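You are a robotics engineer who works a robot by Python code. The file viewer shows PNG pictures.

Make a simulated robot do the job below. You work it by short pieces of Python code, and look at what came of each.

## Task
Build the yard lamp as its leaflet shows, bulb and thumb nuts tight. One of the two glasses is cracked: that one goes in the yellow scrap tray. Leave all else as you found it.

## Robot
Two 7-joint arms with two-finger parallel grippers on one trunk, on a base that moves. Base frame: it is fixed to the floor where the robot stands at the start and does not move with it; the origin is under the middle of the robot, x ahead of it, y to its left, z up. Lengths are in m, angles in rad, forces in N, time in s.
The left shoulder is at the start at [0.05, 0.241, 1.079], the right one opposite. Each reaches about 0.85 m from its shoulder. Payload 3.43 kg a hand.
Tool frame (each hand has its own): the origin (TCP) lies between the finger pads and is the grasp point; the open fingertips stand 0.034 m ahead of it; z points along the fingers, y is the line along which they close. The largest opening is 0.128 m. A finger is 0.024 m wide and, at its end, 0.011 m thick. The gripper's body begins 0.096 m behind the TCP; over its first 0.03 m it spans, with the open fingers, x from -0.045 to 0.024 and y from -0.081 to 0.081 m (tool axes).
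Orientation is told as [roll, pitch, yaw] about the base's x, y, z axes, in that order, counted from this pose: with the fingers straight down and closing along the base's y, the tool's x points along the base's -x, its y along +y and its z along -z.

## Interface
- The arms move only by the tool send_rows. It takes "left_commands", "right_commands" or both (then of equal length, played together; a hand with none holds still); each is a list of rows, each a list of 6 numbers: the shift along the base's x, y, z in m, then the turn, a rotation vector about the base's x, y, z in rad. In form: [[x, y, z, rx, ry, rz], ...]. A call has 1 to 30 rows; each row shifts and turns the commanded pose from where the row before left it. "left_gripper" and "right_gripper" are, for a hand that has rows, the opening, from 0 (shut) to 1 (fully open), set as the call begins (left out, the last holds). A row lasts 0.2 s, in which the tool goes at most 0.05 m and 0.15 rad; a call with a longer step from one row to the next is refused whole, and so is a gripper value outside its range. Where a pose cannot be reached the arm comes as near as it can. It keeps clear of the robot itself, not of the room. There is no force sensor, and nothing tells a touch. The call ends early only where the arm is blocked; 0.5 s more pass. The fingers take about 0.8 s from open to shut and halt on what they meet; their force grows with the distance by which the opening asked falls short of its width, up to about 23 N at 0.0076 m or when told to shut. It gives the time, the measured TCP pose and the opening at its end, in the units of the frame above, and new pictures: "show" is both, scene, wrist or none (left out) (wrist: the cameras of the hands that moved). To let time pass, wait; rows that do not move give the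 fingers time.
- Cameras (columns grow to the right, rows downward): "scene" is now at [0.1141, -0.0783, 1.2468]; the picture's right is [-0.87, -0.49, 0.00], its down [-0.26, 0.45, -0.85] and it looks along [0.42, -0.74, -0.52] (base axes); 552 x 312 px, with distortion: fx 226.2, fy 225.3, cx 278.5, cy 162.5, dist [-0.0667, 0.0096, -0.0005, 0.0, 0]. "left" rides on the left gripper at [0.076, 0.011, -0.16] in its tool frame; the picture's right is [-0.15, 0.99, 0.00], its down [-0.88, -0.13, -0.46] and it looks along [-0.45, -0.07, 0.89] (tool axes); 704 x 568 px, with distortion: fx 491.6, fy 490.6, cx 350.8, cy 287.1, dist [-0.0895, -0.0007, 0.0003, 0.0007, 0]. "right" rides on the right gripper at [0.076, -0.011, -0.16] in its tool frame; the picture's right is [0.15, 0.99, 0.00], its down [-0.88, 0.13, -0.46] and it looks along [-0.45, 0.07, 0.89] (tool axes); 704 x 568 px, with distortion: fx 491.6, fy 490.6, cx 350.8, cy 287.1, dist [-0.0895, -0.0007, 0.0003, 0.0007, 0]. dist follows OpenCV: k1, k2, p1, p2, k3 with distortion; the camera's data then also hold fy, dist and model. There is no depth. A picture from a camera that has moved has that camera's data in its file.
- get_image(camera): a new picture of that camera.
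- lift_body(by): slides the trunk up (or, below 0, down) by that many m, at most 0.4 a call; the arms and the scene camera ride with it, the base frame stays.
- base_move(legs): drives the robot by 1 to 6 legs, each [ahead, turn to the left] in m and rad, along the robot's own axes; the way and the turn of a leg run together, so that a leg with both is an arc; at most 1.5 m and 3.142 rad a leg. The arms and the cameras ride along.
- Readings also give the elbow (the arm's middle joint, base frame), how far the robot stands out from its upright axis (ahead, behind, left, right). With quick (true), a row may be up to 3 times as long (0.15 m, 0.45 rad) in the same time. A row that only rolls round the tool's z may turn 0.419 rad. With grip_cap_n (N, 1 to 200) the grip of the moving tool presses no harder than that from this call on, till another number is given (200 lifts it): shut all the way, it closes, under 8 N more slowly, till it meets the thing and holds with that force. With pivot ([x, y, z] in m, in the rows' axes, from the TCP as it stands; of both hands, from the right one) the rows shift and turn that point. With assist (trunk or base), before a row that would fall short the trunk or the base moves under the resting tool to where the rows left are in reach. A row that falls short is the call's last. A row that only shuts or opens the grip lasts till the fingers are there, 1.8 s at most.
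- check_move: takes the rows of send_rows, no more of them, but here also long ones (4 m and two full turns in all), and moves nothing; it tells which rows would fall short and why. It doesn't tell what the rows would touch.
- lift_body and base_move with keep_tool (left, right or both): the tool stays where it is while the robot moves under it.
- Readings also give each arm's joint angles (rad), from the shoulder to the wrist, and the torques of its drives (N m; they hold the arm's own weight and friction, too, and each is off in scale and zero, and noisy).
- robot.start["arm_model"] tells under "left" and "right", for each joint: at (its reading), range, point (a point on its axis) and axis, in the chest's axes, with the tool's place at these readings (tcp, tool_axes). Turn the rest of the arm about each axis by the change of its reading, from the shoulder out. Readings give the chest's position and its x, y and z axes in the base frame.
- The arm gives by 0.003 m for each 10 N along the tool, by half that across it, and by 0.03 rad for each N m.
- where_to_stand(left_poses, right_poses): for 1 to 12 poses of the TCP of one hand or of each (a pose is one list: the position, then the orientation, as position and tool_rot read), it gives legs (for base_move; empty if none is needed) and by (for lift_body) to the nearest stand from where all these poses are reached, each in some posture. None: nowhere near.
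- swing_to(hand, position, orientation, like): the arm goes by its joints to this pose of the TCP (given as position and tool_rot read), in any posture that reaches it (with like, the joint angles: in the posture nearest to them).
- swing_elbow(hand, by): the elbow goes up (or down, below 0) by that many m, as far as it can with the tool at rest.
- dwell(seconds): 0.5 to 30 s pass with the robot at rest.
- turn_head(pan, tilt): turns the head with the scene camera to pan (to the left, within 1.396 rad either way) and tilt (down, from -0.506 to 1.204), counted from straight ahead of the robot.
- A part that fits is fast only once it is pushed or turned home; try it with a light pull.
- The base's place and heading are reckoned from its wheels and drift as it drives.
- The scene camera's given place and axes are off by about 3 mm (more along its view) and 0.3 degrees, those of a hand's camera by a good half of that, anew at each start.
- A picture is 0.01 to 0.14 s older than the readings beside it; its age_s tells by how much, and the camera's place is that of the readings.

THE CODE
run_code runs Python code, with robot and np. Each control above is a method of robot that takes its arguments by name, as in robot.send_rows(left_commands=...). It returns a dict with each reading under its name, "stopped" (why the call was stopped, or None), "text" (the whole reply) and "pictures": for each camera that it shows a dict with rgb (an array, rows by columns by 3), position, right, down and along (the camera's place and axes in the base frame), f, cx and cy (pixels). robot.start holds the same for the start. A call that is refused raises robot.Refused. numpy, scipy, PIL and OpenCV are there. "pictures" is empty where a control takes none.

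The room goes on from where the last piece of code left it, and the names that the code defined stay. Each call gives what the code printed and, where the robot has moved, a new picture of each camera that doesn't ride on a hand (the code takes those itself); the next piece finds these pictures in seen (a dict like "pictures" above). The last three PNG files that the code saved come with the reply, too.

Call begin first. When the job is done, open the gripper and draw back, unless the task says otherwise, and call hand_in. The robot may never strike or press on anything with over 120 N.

Request:
begin()

```text
The code runs in /workdir/runs/start0.
clock: 0.0
left_position: [0.4381, -0.053, 1.0529]
left_tool_rot: [0.0, 0.001, 0.002]
left_width: 0.1281
left_joint angles: [1.908, -0.028, -1.326, 1.18, -1.333, 1.906, -1.852]
left_joint torques: [14.4, 1.2, 4.61, -1.09, 0.01, 0.06, 0.07]
left_elbow: [0.3403, 0.2126, 1.1852]
right_position: [0.0582, -0.6233, 0.9547]
right_tool_rot: [-0.001, 0.0, 0.002]
right_width: 0.1278
right_joint angles: [1.977, 0.553, 1.25, 1.859, 1.215, 1.564, 0.674]
right_joint torques: [4.13, -4.07, -5.66, -2.04, 0.11, 0.07, -0.01]
right_elbow: [0.2811, -0.4207, 1.1844]
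trunk travel left (down, up): [-0.25, 0.151]
robot x, y, heading: [0.0007, 0.0001, -0.0]
stands out: [0.482, 0.28, 0.293, 0.703]
chest position: [-0.0006, 0.0001, 1.0791]
chest axes: [[1.0, 0.0, 0.0], [0.0, 1.0, 0.0], [0.0, 0.0, 1.0]]
head pan, tilt: [-1.058, 0.55]
at 0 s; pictures: scene
```

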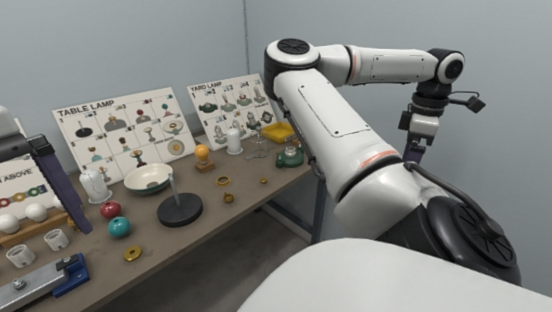

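```python
import json
from PIL import Image
print({k:(v if k not in('pictures',) else list(v.keys())) for k,v in robot.start.items()})
def save(p,name,scale=1):
    im=Image.fromarray(np.asarray(p['rgb']).astype(np.uint8))
    if scale!=1: im=im.resize((int(im.width*scale),int(im.height*scale)),Image.LANCZOS)
    im.save(name)
for c in ['left','right','scene']:
    r=robot.get_image(camera=c)
    p=r['pictures'][c]
    print(c,{k:v for k,v in p.items() if k!='rgb'})
    save(p,c+'.png',2 if c=='scene' else 1)
```

```text
{'stopped': None, 'text': 'clock: 0.0\nleft_position: [0.4381, -0.053, 1.0529]\nleft_tool_rot: [0.0, 0.001, 0.002]\nleft_width: 0.1281\nleft_joint angles: [1.908, -0.028, -1.326, 1.18, -1.333, 1.906, -1.852]\nleft_joint torques: [14.4, 1.2, 4.61, -1.09, 0.01, 0.06, 0.07]\nleft_elbow: [0.3403, 0.2126, 1.1852]\nright_position: [0.0582, -0.6233, 0.9547]\nright_tool_rot: [-0.001, 0.0, 0.002]\nright_width: 0.1278\nright_joint angles: [1.977, 0.553, 1.25, 1.859, 1.215, 1.564, 0.674]\nright_joint torques: [4.13, -4.07, -5.66, -2.04, 0.11, 0.07, -0.01]\nright_elbow: [0.2811, -0.4207, 1.1844]\ntrunk travel left (down, up): [-0.25, 0.151]\nrobot x, y, heading: [0.0007, 0.0001, -0.0]\nstands out: [0.482, 0.28, 0.293, 0.703]\nchest position: [-0.0006, 0.0001, 1.0791]\nchest axes: [[1.0, 0.0, 0.0], [0.0, 1.0, 0.0], [0.0, 0.0, 1.0]]\nhead pan, tilt: [-1.058, 0.55]', 'clock': 0.0, 'left_position': [0.4381, -0.053, 1.0529], 'left_tool_rot': [0.0, 0.001, 0.002], 'left_width': 0.1281, 'left_joint angles': [1.908, -0.028, -1.326, 1.18, -1.333, 1.906, -1.852], 'left_joint torques': [14.4, 1.2, 4.61, -1.09, 0.01, 0.06, 0.07], 'left_elbow': [0.3403, 0.2126, 1.1852], 'right_position': [0.0582, -0.6233, 0.9547], 'right_tool_rot': [-0.001, 0.0, 0.002], 'right_width': 0.1278, 'right_joint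 angles': [1.977, 0.553, 1.25, 1.859, 1.215, 1.564, 0.674], 'right_joint torques': [4.13, -4.07, -5.66, -2.04, 0.11, 0.07, -0.01], 'right_elbow': [0.2811, -0.4207, 1.1844], 'trunk travel left (down, up)': [-0.25, 0.151], 'robot x, y, heading': [0.0007, 0.0001, -0.0], 'stands out': [0.482, 0.28, 0.293, 0.703], 'chest position': [-0.0006, 0.0001, 1.0791], 'chest axes': [[1.0, 0.0, 0.0], [0.0, 1.0, 0.0], [0.0, 0.0, 1.0]], 'head pan, tilt': [-1.058, 0.55], 'pictures': ['scene', 'right', 'left'], 'arm_model': {'left': {'at': [1.9073, -0.02862, -1.32662, 1.17897, -1.33413, 1.90538, -1.85197], 'range': [[-1.15192, 2.96706], [-0.40143, 2.56563], [-2.56563, 2.56563], [0.03491, 2.51327], [-2.86234, 2.86234], [-2.00713, 2.00713], [-3.00197, 3.00197]], 'point': [[0.05, 0.1767, 0.0], [0.05, 0.2411, 0.0], [0.1377, 0.2385, 0.0307], [0.3404, 0.2129, 0.1067], [0.3838, 0.1326, 0.1426], [0.4373, -0.0525, 0.2096], [0.4373, -0.0525, 0.1546]], 'axis': [[0.0, -1.0, 0.0], [-0.3302, 0.0, 0.9439], [-0.9435, 0.0287, -0.33], [0.3138, -0.2416, -0.9182], [-0.2622, 0.9074, -0.3284], [0.9607, 0.2776, 0.0], [0.0, 0.0, 1.0]], 'slides': [False, False, False, False, False, False, False], 'tcp': [0.4373, -0.0525, -0.0264], 'tool_axes': [[-1.0, -0.0001, 0.0], [-0.0001, 1.0, 0.0], [0.0, 0.0, -1.0]]}, 'right': {'at': [1.97693, 0.55344, 1.24966, 1.8593, 1.21475, 1.56416, 0.67422], 'range': [[-1.15192, 2.96706], [-0.40143, 2.56563], [-2.56563, 2.56563], [0.03491, 2.51327], [-2.86234, 2.86234], [-2.00713, 2.00713], [-3.00197, 3.00197]], 'point': [[0.05, -0.1768, 0.0], [0.05, -0.2412, 0.0], [0.1227, -0.29, 0.0313], [0.2806, -0.4202, 0.1061], [0.2173, -0.4948, 0.1124], [0.058, -0.6222, 0.1111], [0.058, -0.6222, 0.0561]], 'axis': [[0.0, -1.0, 0.0], [0.3951, 0.0, -0.9186], [0.7815, -0.5256, 0.3361], [0.2225, -0.2685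, -0.9372], [-0.7811, -0.6244, -0.0066], [0.6244, -0.7811, 0.0001], [0.0, -0.0001, -1.0]], 'slides': [False, False, False, False, False, False, False], 'tcp': [0.058, -0.6222, -0.1249], 'tool_axes': [[-1.0, -0.0001, 0.0], [-0.0001, 1.0, -0.0001], [0.0, -0.0001, -1.0]]}}}
left {'position': array([ 0.362 , -0.0416,  1.211 ]), 'right': array([ 1.469e-01,  9.891e-01, -1.000e-04]), 'down': array([ 0.8802, -0.1307,  0.4562]), 'along': array([ 0.4513, -0.0671, -0.8898]), 'f': 491.6, 'cx': 350.8, 'cy': 287.1, 'fy': 490.6, 'dist': array([-0.0895, -0.0007,  0.0003,  0.0007,  0.    ]), 'model': 'radial', 'age_s': 0.025}
right {'position': array([-0.0178, -0.6333,  1.1137]), 'right': array([-1.465e-01,  9.892e-01, -9.000e-04]), 'down': array([0.8806, 0.1309, 0.4554]), 'along': array([ 0.4506,  0.066 , -0.8902]), 'f': 491.6, 'cx': 350.8, 'cy': 287.1, 'fy': 490.6, 'dist': array([-0.0895, -0.0007,  0.0003,  0.0007,  0.    ]), 'model': 'radial', 'age_s': 0.031}
scene {'position': array([ 0.1141, -0.0783,  1.2468]), 'right': array([-0.8713, -0.4908,  0.    ]), 'down': array([-0.2562,  0.4548, -0.8529]), 'along': array([ 0.4186, -0.7431, -0.522 ]), 'f': 226.2, 'cx': 278.5, 'cy': 162.5, 'fy': 225.3, 'dist': array([-0.0667,  0.0096, -0.0005,  0.    ,  0.    ]), 'model': 'radial', 'age_s': 0.036}
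at 0 s; pictures: left.png, right.png, scene.png
```

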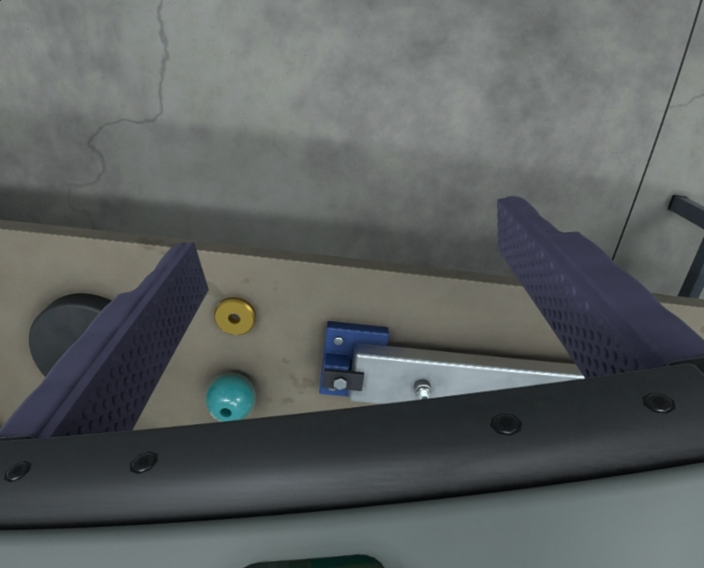

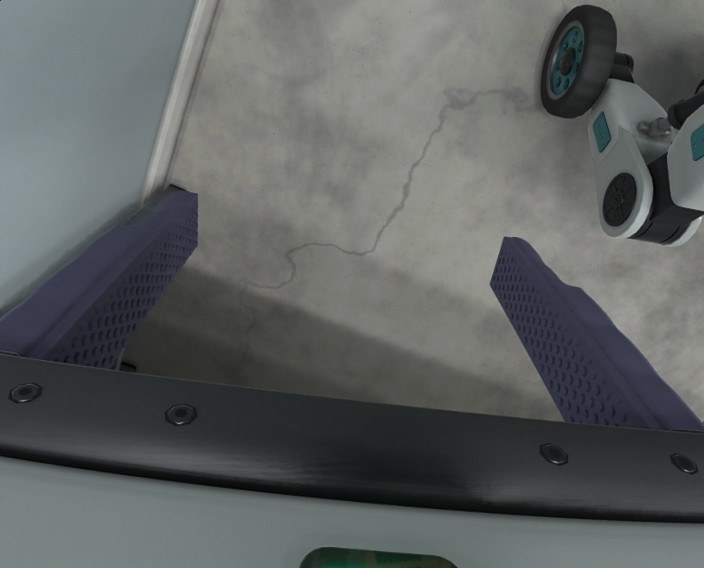

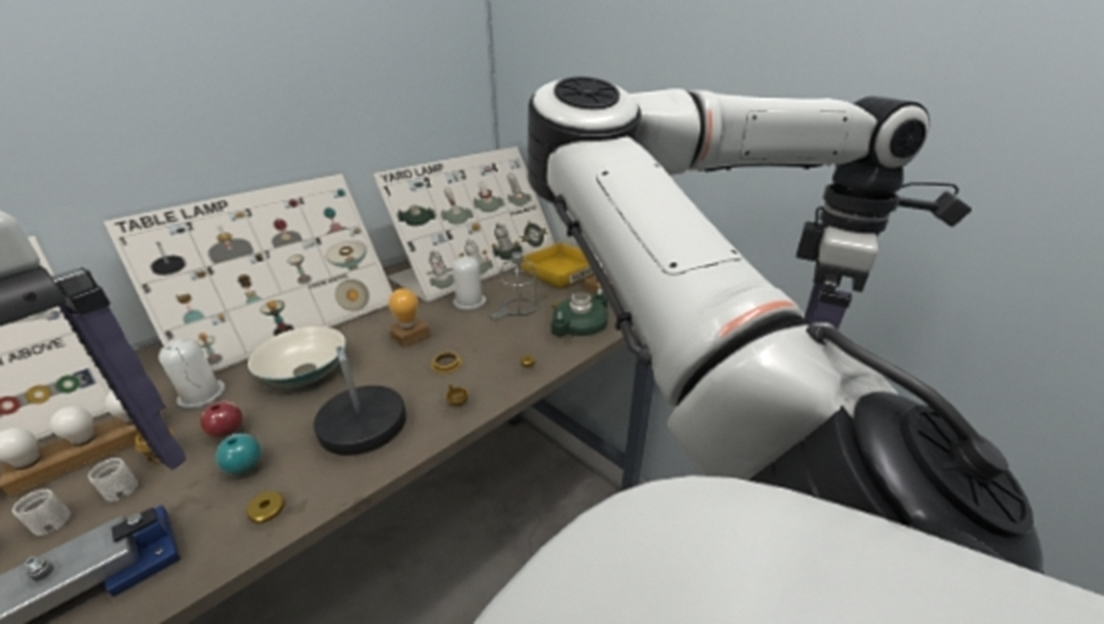

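```python
import cv2, time
views=[]
for pan,tilt in [(0.9,0.55),(0,0.6),(-0.7,0.6)]:
    r=robot.turn_head(pan=pan,tilt=tilt)
    p=r['pictures']['scene']; views.append(p)
    print({k:v for k,v in p.items() if k!='rgb'})
for i,p in enumerate(views): save(p,f'v{i}.png',2)
```

```text
{'position': array([0.1257, 0.0704, 1.2468]), 'right': array([ 0.7843, -0.6204,  0.    ]), 'down': array([-0.3239, -0.4094, -0.8529]), 'along': array([ 0.5292,  0.6689, -0.5221]), 'f': 226.2, 'cx': 278.5, 'cy': 162.5, 'fy': 225.3, 'dist': array([-0.0667,  0.0096, -0.0005,  0.    ,  0.    ]), 'model': 'radial', 'age_s': 0.044}
{'position': array([ 1.5840e-01, -1.0000e-04,  1.2423e+00]), 'right': array([-7.e-04, -1.e+00,  0.e+00]), 'down': array([-5.647e-01,  4.000e-04, -8.253e-01]), 'along': array([ 8.253e-01, -5.000e-04, -5.647e-01]), 'f': 226.2, 'cx': 278.5, 'cy': 162.5, 'fy': 225.3, 'dist': array([-0.0667,  0.0096, -0.0005,  0.    ,  0.    ]), 'model': 'radial', 'age_s': 0.043}
{'position': array([ 0.1376, -0.0569,  1.2423]), 'right': array([-0.6441, -0.765 ,  0.    ]), 'down': array([-0.432 ,  0.3637, -0.8253]), 'along': array([ 0.6313, -0.5315, -0.5647]), 'f': 226.2, 'cx': 278.5, 'cy': 162.5, 'fy': 225.3, 'dist': array([-0.0667,  0.0096, -0.0005,  0.    ,  0.    ]), 'model': 'radial', 'age_s': 0.045}
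at 5 s; pictures: scene, v0.png, v1.png, v2.png
```

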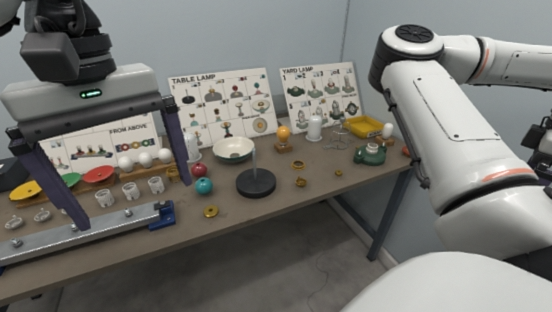

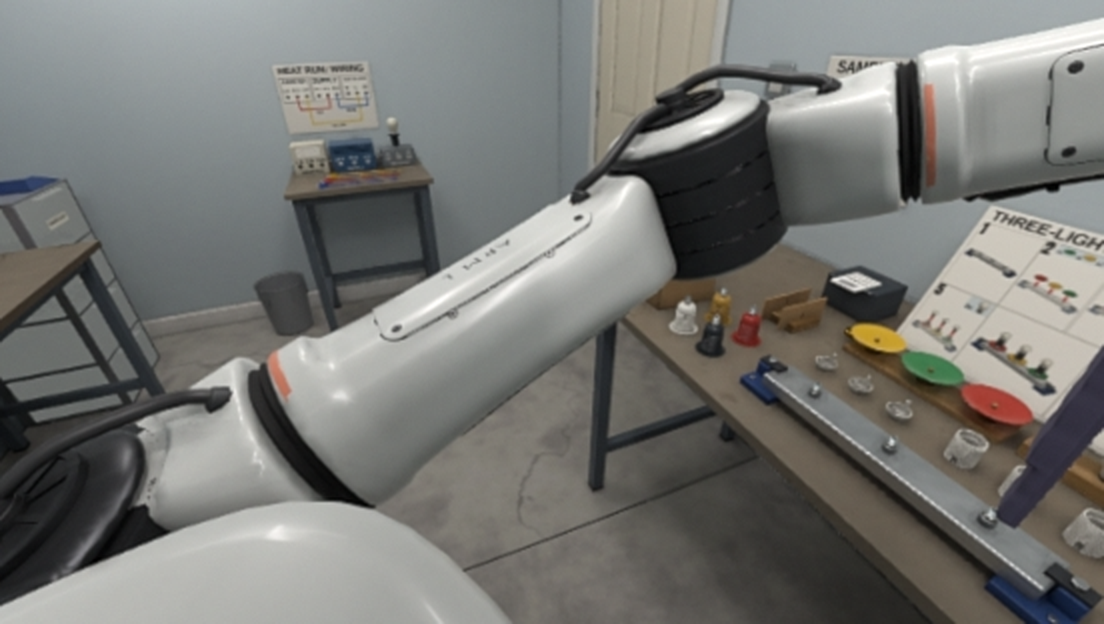

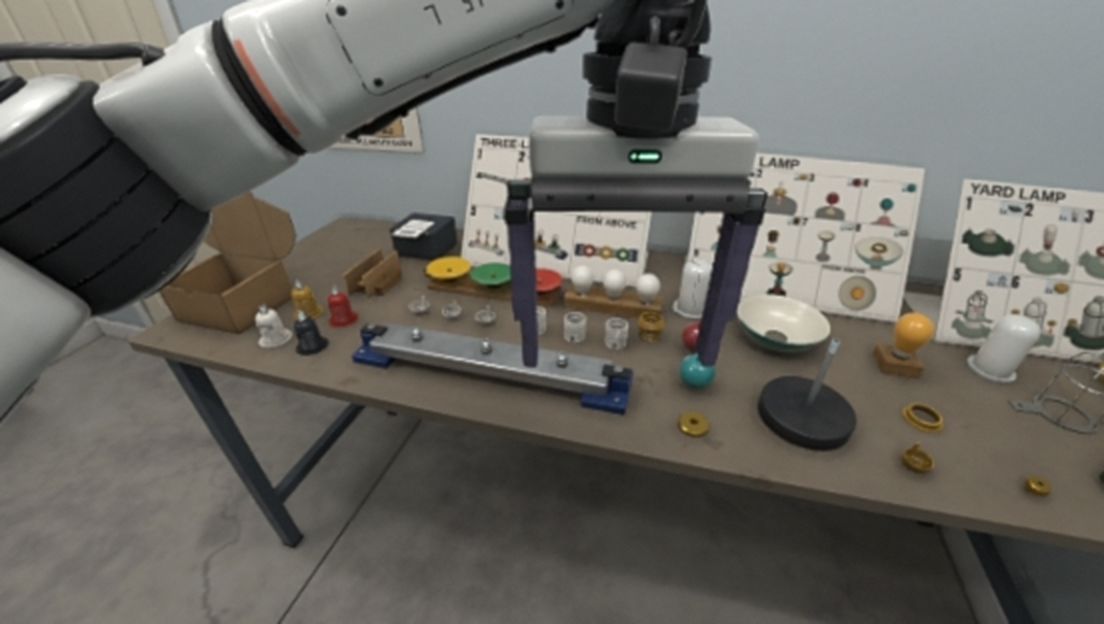

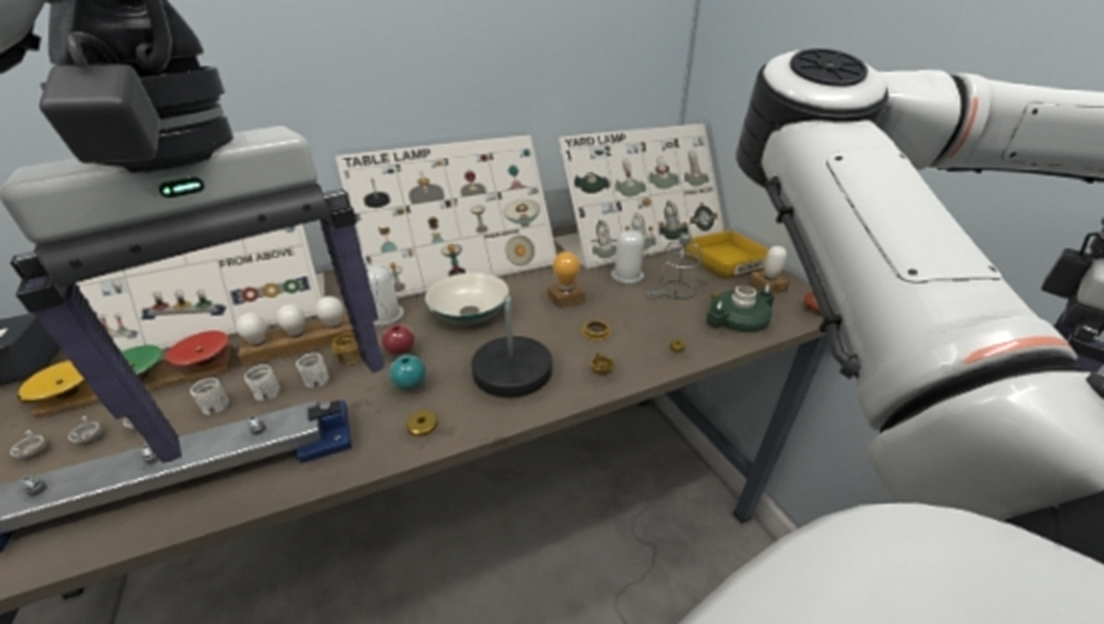

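```python
from scipy.spatial.transform import Rotation as Rot
def Kd(p):
    return np.array([[p['f'],0,p['cx']],[0,p['fy'],p['cy']],[0,0,1.]]),np.array(p['dist'],float)
def Rc(p):
    M=np.array([p['right'],p['down'],p['along']],float).T
    U,_,Vt=np.linalg.svd(M); return U@Vt
def ray(p,u,v):
    K,d=Kd(p)
    x=cv2.undistortPointsIter(np.array([[[u,v]]],float),K,d,None,None,(3,50,1e-9))[0,0]
    D=Rc(p)@np.array([x[0],x[1],1.]); return np.array(p['position'],float),D/np.linalg.norm(D)
def onz(p,u,v,z):
    o,d=ray(p,u,v); return o+d*(z-o[2])/d[2]
def proj(p,X):
    K,d=Kd(p); X=np.atleast_2d(np.array(X,float))
    Xc=(X-np.array(p['position']))@Rc(p)
    return cv2.projectPoints(Xc,np.zeros(3),np.zeros(3),K,d)[0].reshape(-1,2)
def tri(*obs):
    A=np.zeros((3,3));b=np.zeros(3);rs=[]
    for p,u,v in obs:
        o,d=ray(p,u,v);M=np.eye(3)-np.outer(d,d);A+=M;b+=M@o;rs.append((o,M))
    X=np.linalg.solve(A,b)
    return X,[round(float(np.linalg.norm(M@(X-o))),4) for o,M in rs]
np.set_printoptions(precision=4,suppress=True)
L0=robot.start['pictures']['left']
print(tri((L0,235,316),(views[1],694/2,423/2),(views[2],421/2,422/2)))
X,_=tri((L0,235,316),(views[1],694/2,423/2),(views[2],421/2,422/2))
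z=X[2]-0.005
for n,(u,v) in dict(base=(740,316),glass=(626,277),cage=(678,288),nut=(677,346),tray=(730,260),bulb=(770,285),red=(815,305),glass2=(385,318),edge1=(0,600),edge2=(810,335),leaf1=(583,268),leaf2=(733,235)).items():
    print(n,onz(views[2],u/2,v/2,z))
for u,v in [(130,342),(600,465),(1100,540)]: print(onz(views[1],u/2,v/2,z))
print('wall',onz(views[2],740/2,510/2,0),onz(views[2],790/2,540/2,0),onz(views[2],660/2,420/2,0))
R0=robot.start['pictures']['right']
print('wall',onz(R0,165,190,0),onz(R0,216,5,0))
```

```text
(array([ 0.6   , -0.1958,  0.7728]), [0.0027, 0.0028, 0.0001])
base [ 0.4636 -0.7942  0.7678]
glass [ 0.714  -0.7411  0.7678]
cage [ 0.6094 -0.7899  0.7678]
nut [ 0.4831 -0.6218  0.7678]
tray [ 0.613  -0.9968  0.7678]
bulb [ 0.4881 -0.9567  0.7678]
red [ 0.3854 -0.9511  0.7678]
glass2 [ 0.8988 -0.2663  0.7678]
edge1 [0.6515 0.2664 0.7678]
edge2 [ 0.3438 -0.8376  0.7678]
leaf1 [ 0.8067 -0.6978  0.7678]
leaf2 [ 0.6921 -1.1379  0.7678]
[0.7955 0.7938 0.7678]
[ 0.5322 -0.0555  0.7678]
[ 0.4073 -0.6298  0.7678]
wall [ 0.3874 -1.0045  0.    ] [ 0.2335 -1.0273  0.    ] [ 0.7958 -1.1141  0.    ]
wall [ 0.3561 -1.0203  0.    ] [-0.0515 -0.9162  0.    ]
at 5 s; pictures: none, as the robot has not moved
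```

```python
R0m=np.diag([-1.,1,-1])
def rpy2R(r): return Rot.from_euler('xyz',r).as_matrix()@R0m
def R2rpy(R): return Rot.from_matrix(R@R0m).as_euler('xyz')
S={}
def upd(r):
    for k,v in r.items():
        if k not in('pictures','text'): S[k]=v
    return r
upd(robot.get_image(camera='scene'))
print(S.keys())
def pose(h): return np.array(S[h+'_position'],float),rpy2R(S[h+'_tool_rot'])
def mkrows(p0,Ra,p1,Rb,v=0.04,w=0.12,nmin=1):
    d=np.array(p1,float)-p0; rv=Rot.from_matrix(Rb@Ra.T).as_rotvec()
    n=max(nmin,int(np.ceil(np.linalg.norm(d)/v)),int(np.ceil(np.linalg.norm(rv)/w)))
    return [list(map(float,np.r_[d/n,rv/n]))]*n
def chk(h,p,rpy):
    p0,Ra=pose(h)
    rows=[list(map(float,np.r_[np.array(p)-p0,Rot.from_matrix(rpy2R(rpy)@Ra.T).as_rotvec()]))]
    r=robot.check_move(**{h+'_commands':rows}); print(r['text']); return r
r=chk('right',[0.36,-0.55,1.1],[0,-0.3,-0.6]); print(r.keys())
```

```text
dict_keys(['stopped', 'taken'])
Traceback (most recent call last):
  File "code4", line 21, in <module>
    r=chk('right',[0.36,-0.55,1.1],[0,-0.3,-0.6]); print(r.keys())
  File "code4", line 18, in chk
    p0,Ra=pose(h)
          ~~~~^^^
  File "code4", line 12, in pose
    def pose(h): return np.array(S[h+'_position'],float),rpy2R(S[h+'_tool_rot'])
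                                 ~^^^^^^^^^^^^^^^
KeyError: 'right_position'
at 5 s; pictures: none, as the robot has not moved
```

```python
upd(robot.dwell(seconds=0.5)); print(S)
r=chk('right',[0.36,-0.55,1.1],[0,-0.3,-0.6]); print(r)
```

```text
{'stopped': None, 'taken': '', 'clock': 5.9, 'left_position': [0.4381, -0.053, 1.0529], 'left_tool_rot': [0.0, 0.001, 0.002], 'left_width': 0.1281, 'left_joint angles': [1.908, -0.028, -1.326, 1.18, -1.333, 1.906, -1.852], 'left_joint torques': [14.27, 1.91, 4.58, -0.83, -0.02, 0.02, 0.08], 'left_elbow': [0.3403, 0.2126, 1.1852], 'right_position': [0.0582, -0.6234, 0.9547], 'right_tool_rot': [-0.001, 0.0, 0.002], 'right_width': 0.1278, 'right_joint angles': [1.977, 0.553, 1.25, 1.859, 1.215, 1.564, 0.674], 'right_joint torques': [4.24, -4.24, -5.59, -1.83, 0.1, 0.05, 0.0], 'right_elbow': [0.2811, -0.4207, 1.1844], 'trunk travel left (down, up)': [-0.25, 0.151], 'robot x, y, heading': [0.0007, 0.0001, -0.0], 'stands out': [0.482, 0.28, 0.293, 0.703], 'chest position': [-0.0006, 0.0001, 1.0791], 'chest axes': [[1.0, 0.0, 0.0], [0.0, 1.0, 0.0], [0.0, 0.0, 1.0]], 'head pan, tilt': [-0.7, 0.6]}
every row is in reach
{'stopped': None, 'text': 'every row is in reach', 'every row is in reach': '', 'pictures': {}}
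at 6 s; pictures: scene
```

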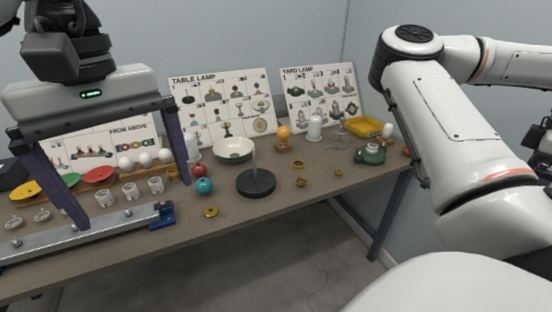

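```python
def brief(h):
    print(h,S[h+'_position'],S[h+'_tool_rot'],'w',S[h+'_width'],'q',S[h+'_joint angles'],'elb',S[h+'_elbow'],'stop',S['stopped'],'t',S['clock'])
def send(h,rows,grip=None,**kw):
    r=None
    for i in range(0,len(rows),30):
        a={h+'_commands':rows[i:i+30]}
        if grip is not None: a[h+'_gripper']=float(grip)
        r=upd(robot.send_rows(**a,**kw))
        if r['stopped']: print('STOPPED',r['stopped']); break
    return r
def go(h,p=None,rpy=None,R=None,grip=None,v=0.04,w=0.12,quiet=False,**kw):
    p0,Ra=pose(h)
    p=p0 if p is None else np.array(p,float)
    Rb=R if R is not None else (Ra if rpy is None else rpy2R(rpy))
    r=send(h,mkrows(p0,Ra,p,Rb,v,w),grip,**kw)
    if not quiet: brief(h)
    return r
P={}
def shot(c,name,rot=True,scale=1,sv=True):
    p=robot.get_image(camera=c)['pictures'][c]; P[name]=p
    if sv:
        im=Image.fromarray(np.asarray(p['rgb']).astype(np.uint8))
        if c!='scene' and rot: im=im.rotate(180)
        if scale!=1: im=im.resize((int(im.width*scale),int(im.height*scale)),Image.LANCZOS)
        im.save(name+'.png')
    return p
go('right',[0.15,-0.58,1.08],[0,0,0])
go('right',[0.36,-0.55,1.1],[0,-0.3,-0.6])
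shot('right','a1',scale=1.5)
```

```text
right [0.1508, -0.5786, 1.0802] [-0.002, 0.002, 0.002] w 0.1278 q [2.14, 0.213, 1.1, 1.74, 0.956, 1.759, 0.993] elb [0.2963, -0.3216, 1.2466] stop None t 7.3
right [0.3604, -0.5496, 1.0985] [0.003, -0.3, -0.605] w 0.1278 q [2.03, -0.101, 1.229, 1.648, 1.332, 1.742, 2.101] elb [0.3267, -0.2289, 1.2232] stop None t 8.9
at 9 s; pictures: scene, a1.png
```

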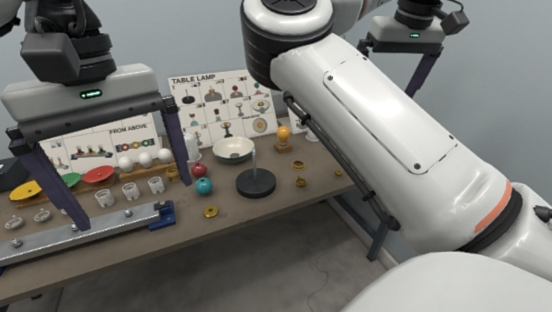

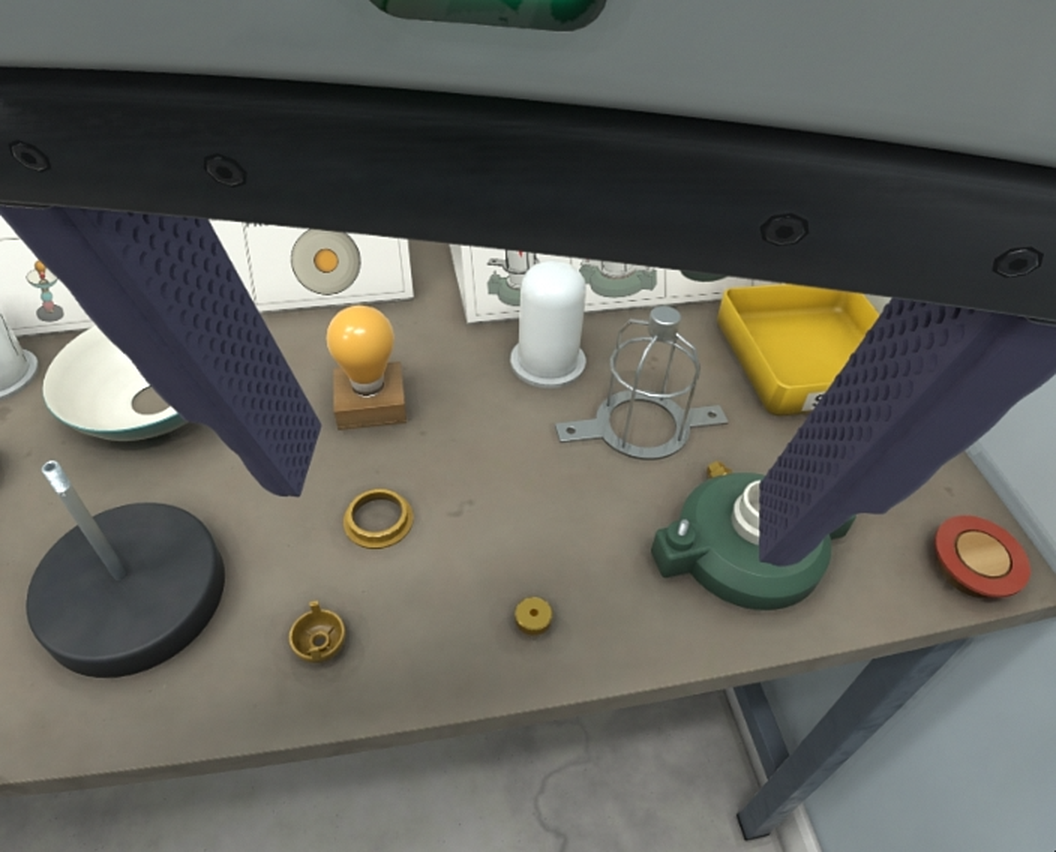

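```python
go('right',[0.56,-0.70,1.06],[0,-0.8,-0.5])
shot('right','a2',scale=1.5)
```

```text
right [0.5609, -0.6989, 1.0603] [0.008, -0.803, -0.506] w 0.1278 q [1.897, 0.236, 1.492, 1.093, 1.915, 1.203, 2.206] elb [0.3312, -0.3316, 1.1741] stop None t 10.7
at 11 s; pictures: scene, a2.png
```

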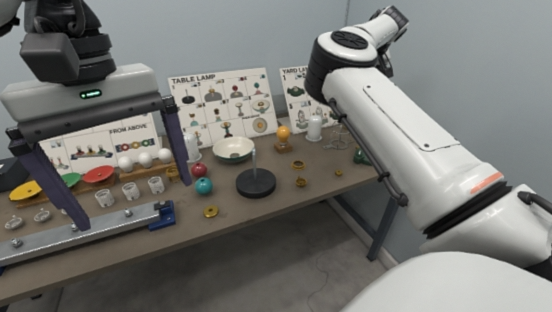

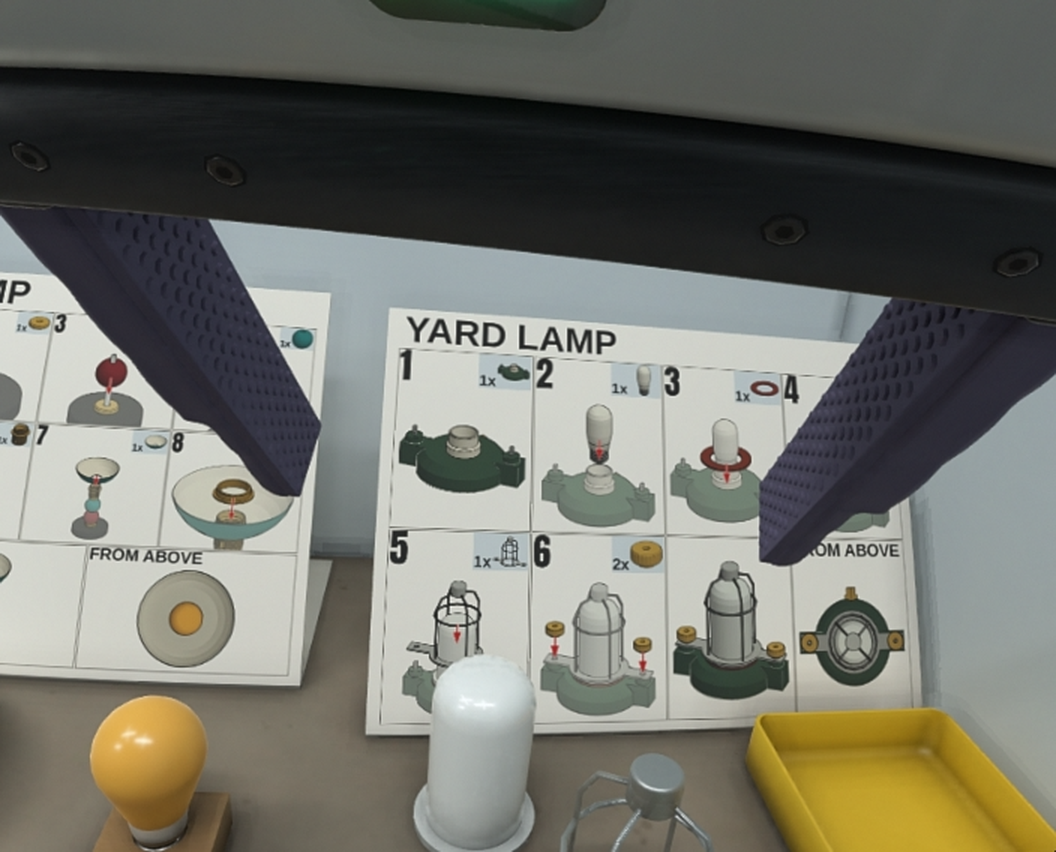

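```python
go('right',[0.62,-0.78,1.04],[0,-0.85,-0.6])
p=shot('right','a3',scale=1.5)
im=Image.fromarray(p['rgb']).rotate(180).crop((130,170,600,540)).resize((1410,1110),Image.LANCZOS); im.save('c.png')
```

```text
right [0.6097, -0.7712, 1.0427] [-0.007, -0.843, -0.584] w 0.1278 q [1.843, 0.726, 1.419, 0.122, 1.766, 0.96, 2.801] elb [0.257, -0.4606, 1.1405] stop None t 12.0
at 12 s; pictures: scene, a3.png, c.png
```

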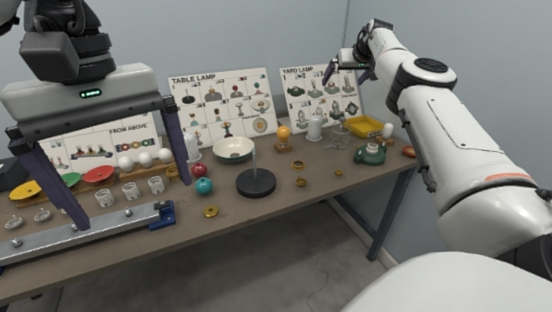

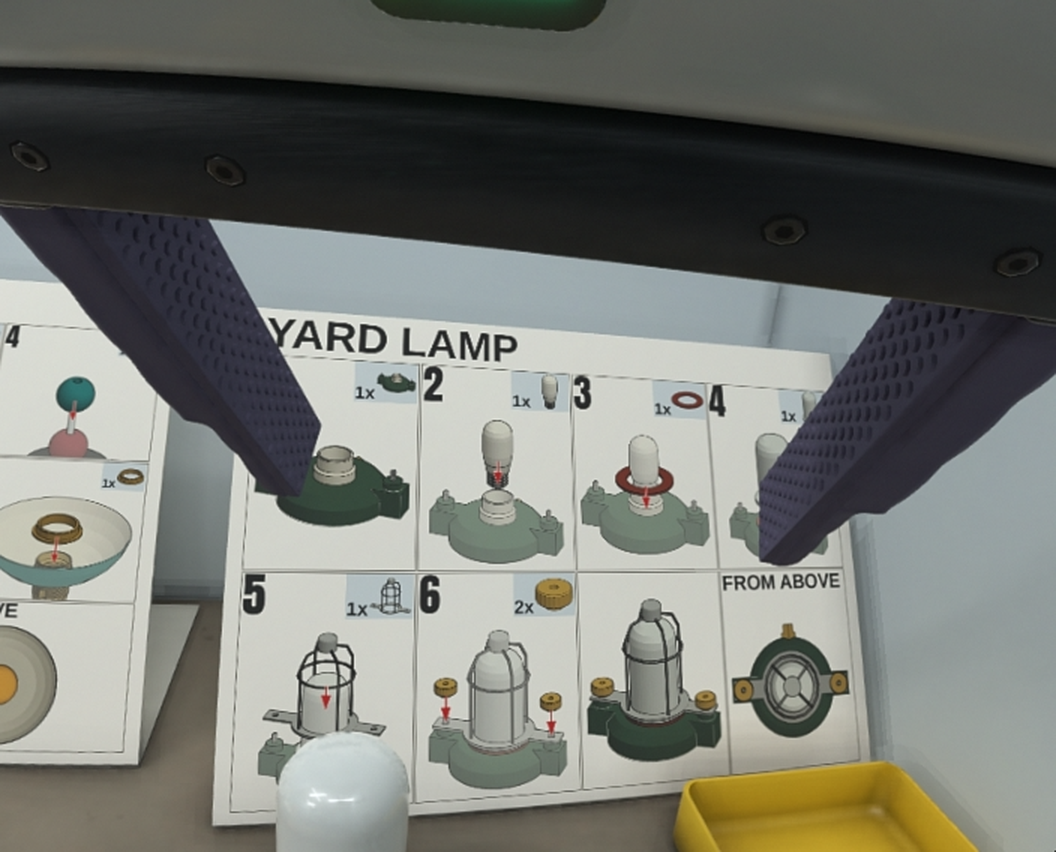

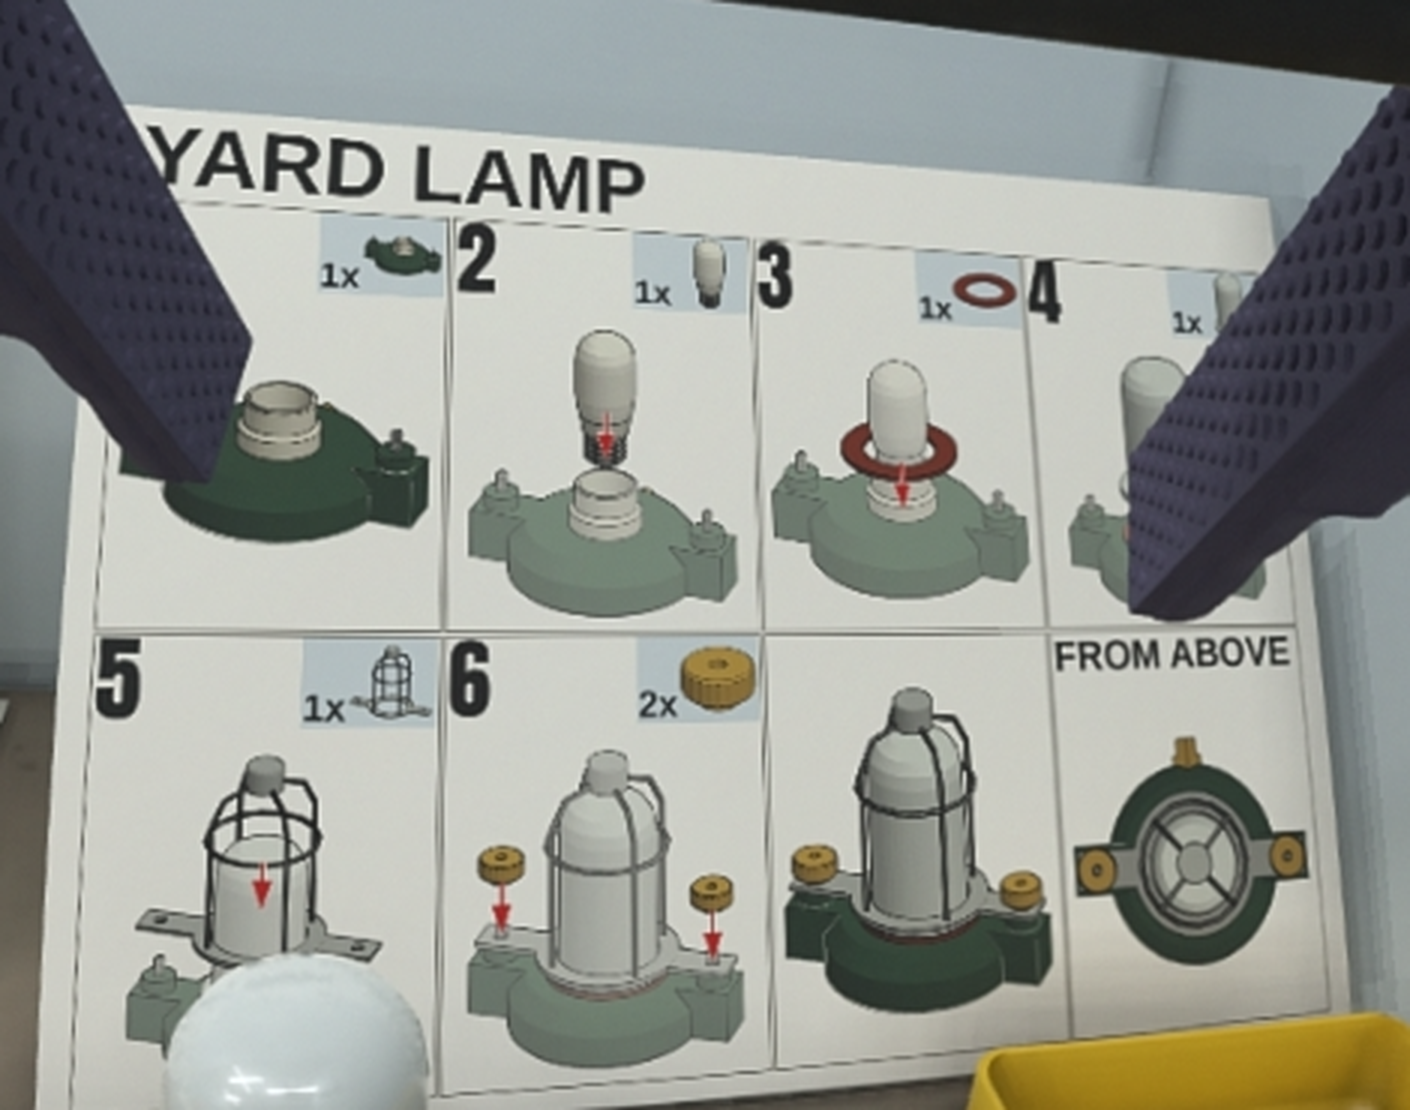

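```python
go('right',[0.50,-0.70,1.08],[0,-0.5,-0.6])
go('right',[0.40,-0.74,1.06],[0,-0.3,-0.75])
p=shot('right','a4',scale=1.5)
```

```text
right [0.5004, -0.7016, 1.0794] [0.002, -0.505, -0.597] w 0.1278 q [1.957, 0.356, 1.323, 0.864, 1.676, 1.489, 2.475] elb [0.3107, -0.3689, 1.1905] stop None t 13.4
right [0.4004, -0.7355, 1.0597] [-0.001, -0.294, -0.748] w 0.1278 q [1.99, 0.525, 1.269, 0.791, 1.541, 1.641, 2.522] elb [0.2866, -0.411, 1.1906] stop None t 14.4
at 14 s; pictures: scene, a4.png
```

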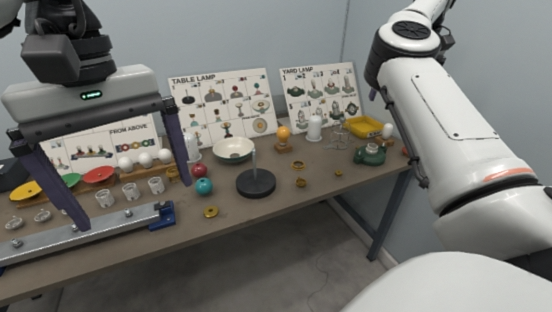

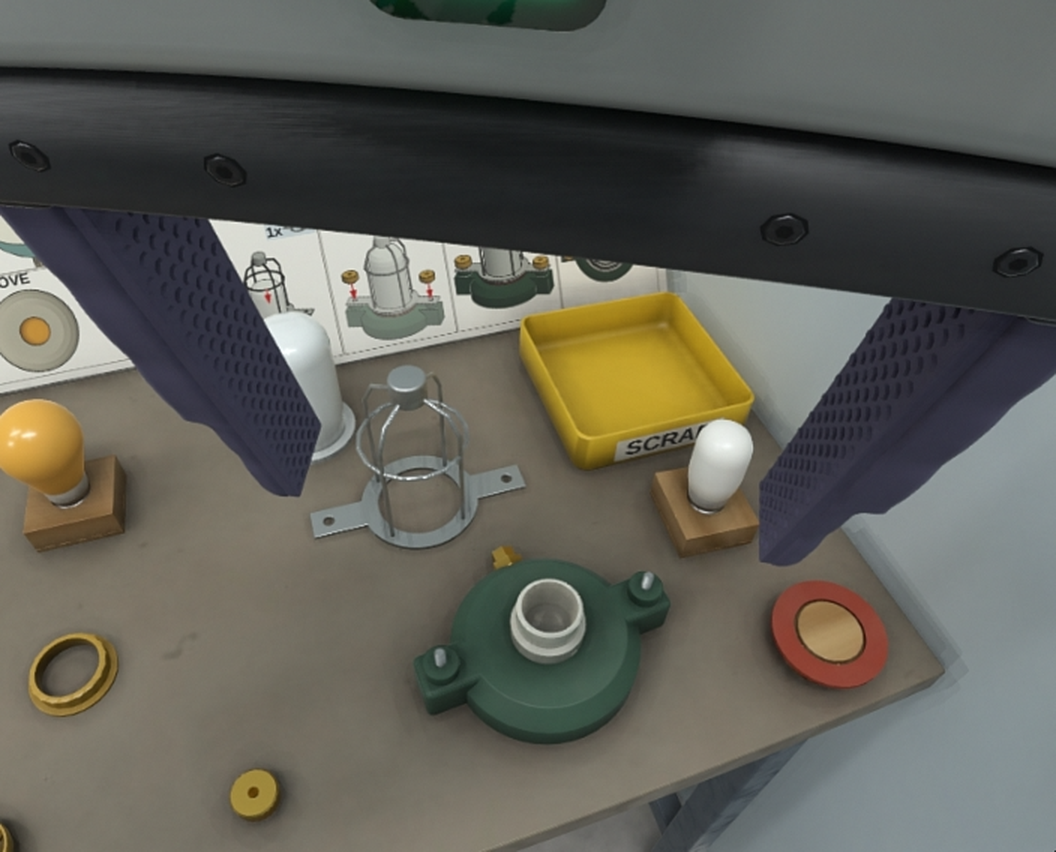

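```python
go('right',[0.33,-0.55,1.1],[0,-0.2,-0.4])
go('left',[0.62,-0.10,1.08],[0,-0.4,-0.3])
p=shot('left','a5',scale=1.5)
```

```text
right [0.3291, -0.5521, 1.1011] [-0.004, -0.209, -0.397] w 0.1278 q [2.131, -0.051, 1.286, 1.609, 1.183, 1.756, 1.868] elb [0.3134, -0.2453, 1.2448] stop None t 16.1
left [0.5831, -0.0899, 1.0743] [-0.004, -0.324, -0.243] w 0.1281 q [1.997, -0.276, -1.504, 0.552, -1.489, 1.62, -2.536] elb [0.3151, 0.1412, 1.1995] stop None t 17.5
at 17 s; pictures: scene, a5.png
```

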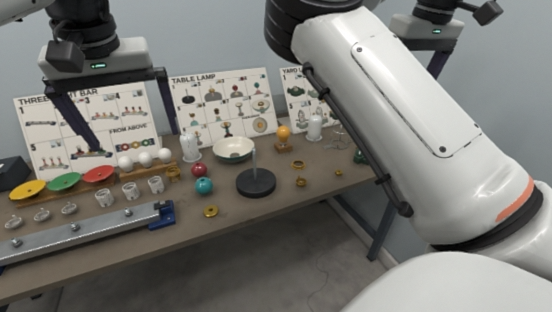

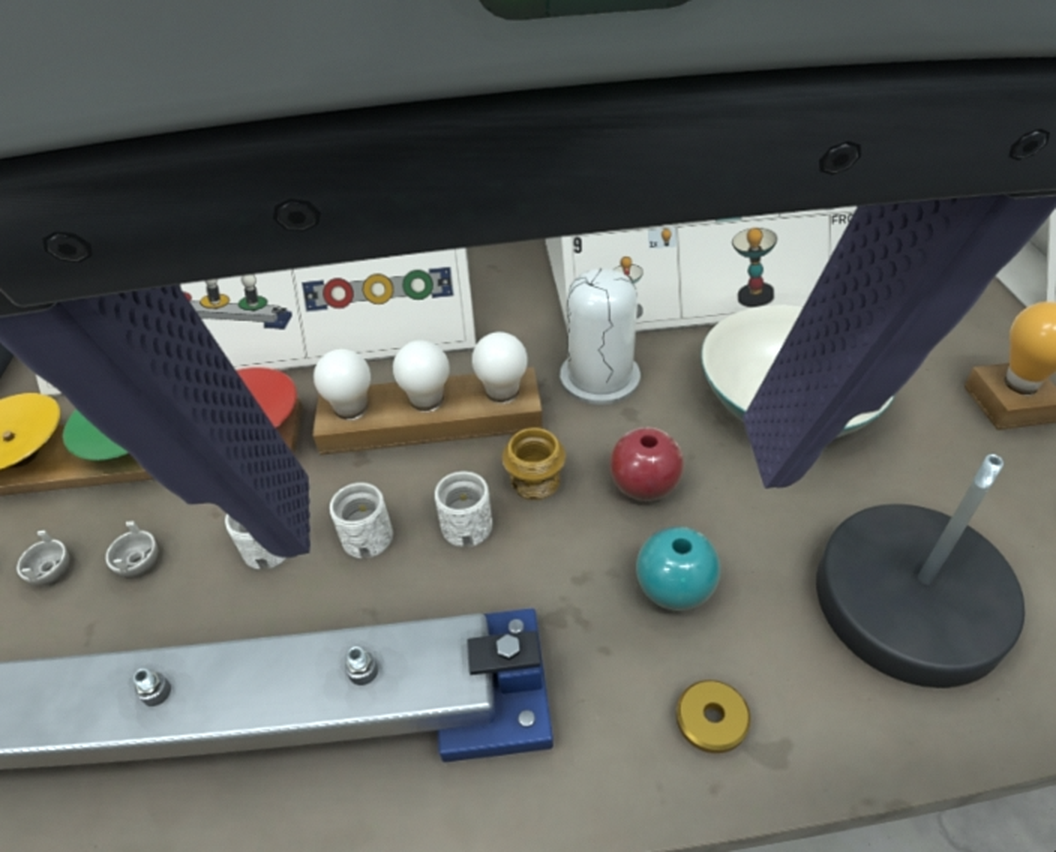

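```python
print(S)
r=go('left',[0.62,0.25,1.1],[0,-0.4,-0.1]); print(r['text'])
p=shot('left','a6',scale=1.5)
r=go('left',[0.64,0.50,1.1],[0,-0.5,0.1])
p=shot('left','a7',scale=1.5)
```

```text
{'stopped': None, 'taken': '', 'clock': 17.5, 'left_position': [0.5831, -0.0899, 1.0743], 'left_tool_rot': [-0.004, -0.324, -0.243], 'left_width': 0.1281, 'left_joint angles': [1.997, -0.276, -1.504, 0.552, -1.489, 1.62, -2.536], 'left_joint torques': [15.21, 3.39, 2.12, -0.81, -0.33, -0.33, 0.04], 'left_elbow': [0.3151, 0.1412, 1.1995], 'right_position': [0.3292, -0.5522, 1.1012], 'right_tool_rot': [-0.002, -0.204, -0.4], 'right_width': 0.1278, 'right_joint angles': [2.131, -0.045, 1.286, 1.602, 1.182, 1.761, 1.871], 'right_joint torques': [9.22, -2.33, -4.82, -2.9, 0.29, 0.01, -0.01], 'right_elbow': [0.3114, -0.2444, 1.2462], 'trunk travel left (down, up)': [-0.25, 0.151], 'robot x, y, heading': [0.0007, 0.0001, -0.0], 'stands out': [0.622, 0.28, 0.304, 0.631], 'chest position': [0.0005, 0.001, 1.0773], 'chest axes': [[1.0, 0.0, 0.0], [0.0, 1.0, -0.0001], [0.0, 0.0001, 1.0]], 'head pan, tilt': [-0.7, 0.6], "right joints allow a turn about the tool's z of": [1.047, -5.411], 'right hand out of reach, approached as far as the arm can': 'row 3 (row 3: the arm is stretched; short by 0.012 m and 0.017 rad)', 'left hand out of reach, approached as far as the arm can': "row 5 (row 5: the arm would meet the robot's body; short by 0.039 m and 0.105 rad)", "left joints allow a turn about the tool's z of": [0.349, 0.0]}
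left [0.6176, 0.2491, 1.0993] [-0.002, -0.397, -0.097] w 0.1281 q [2.011, 0.6, -1.524, 1.154, -1.532, 1.63, -2.674] elb [0.2913, 0.4007, 1.1926] stop None t 19.8
clock: 19.8
left_position: [0.6176, 0.2491, 1.0993]
left_tool_rot: [-0.002, -0.397, -0.097]
left_width: 0.1281
left_joint angles: [2.011, 0.6, -1.524, 1.154, -1.532, 1.63, -2.674]
left_joint torques: [15.93, -2.05, 4.32, -0.7, -0.38, -0.39, 0.09]
left_elbow: [0.2913, 0.4007, 1.1926]
right_position: [0.3292, -0.5522, 1.1013]
right_tool_rot: [-0.002, -0.204, -0.4]
right_width: 0.1278
right_joint angles: [2.131, -0.047, 1.286, 1.604, 1.182, 1.759, 1.871]
right_joint torques: [8.94, -3.09, -4.98, -2.63, 0.29, -0.05, 0.01]
right_elbow: [0.3114, -0.2444, 1.2462]
left joints allow a turn about the tool's z of: [0.175, -5.585]
trunk travel left (down, up): [-0.25, 0.151]
robot x, y, heading: [0.0007, 0.0001, -0.0]
stands out: [0.648, 0.28, 0.462, 0.631]
chest position: [-0.0005, 0.0005, 1.0783]
chest axes: [[1.0, 0.0, 0.0], [0.0, 1.0, 0.0001], [0.0, -0.0001, 1.0]]
head pan, tilt: [-0.7, 0.6]
left [0.6377, 0.4579, 1.099] [-0.006, -0.481, 0.067] w 0.1281 q [2.037, 0.801, -1.606, 0.857, -1.574, 1.531, -3.025] elb [0.2589, 0.4491, 1.1784] stop None t 21.4
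at 21 s; pictures: scene, a6.png, a7.png
```

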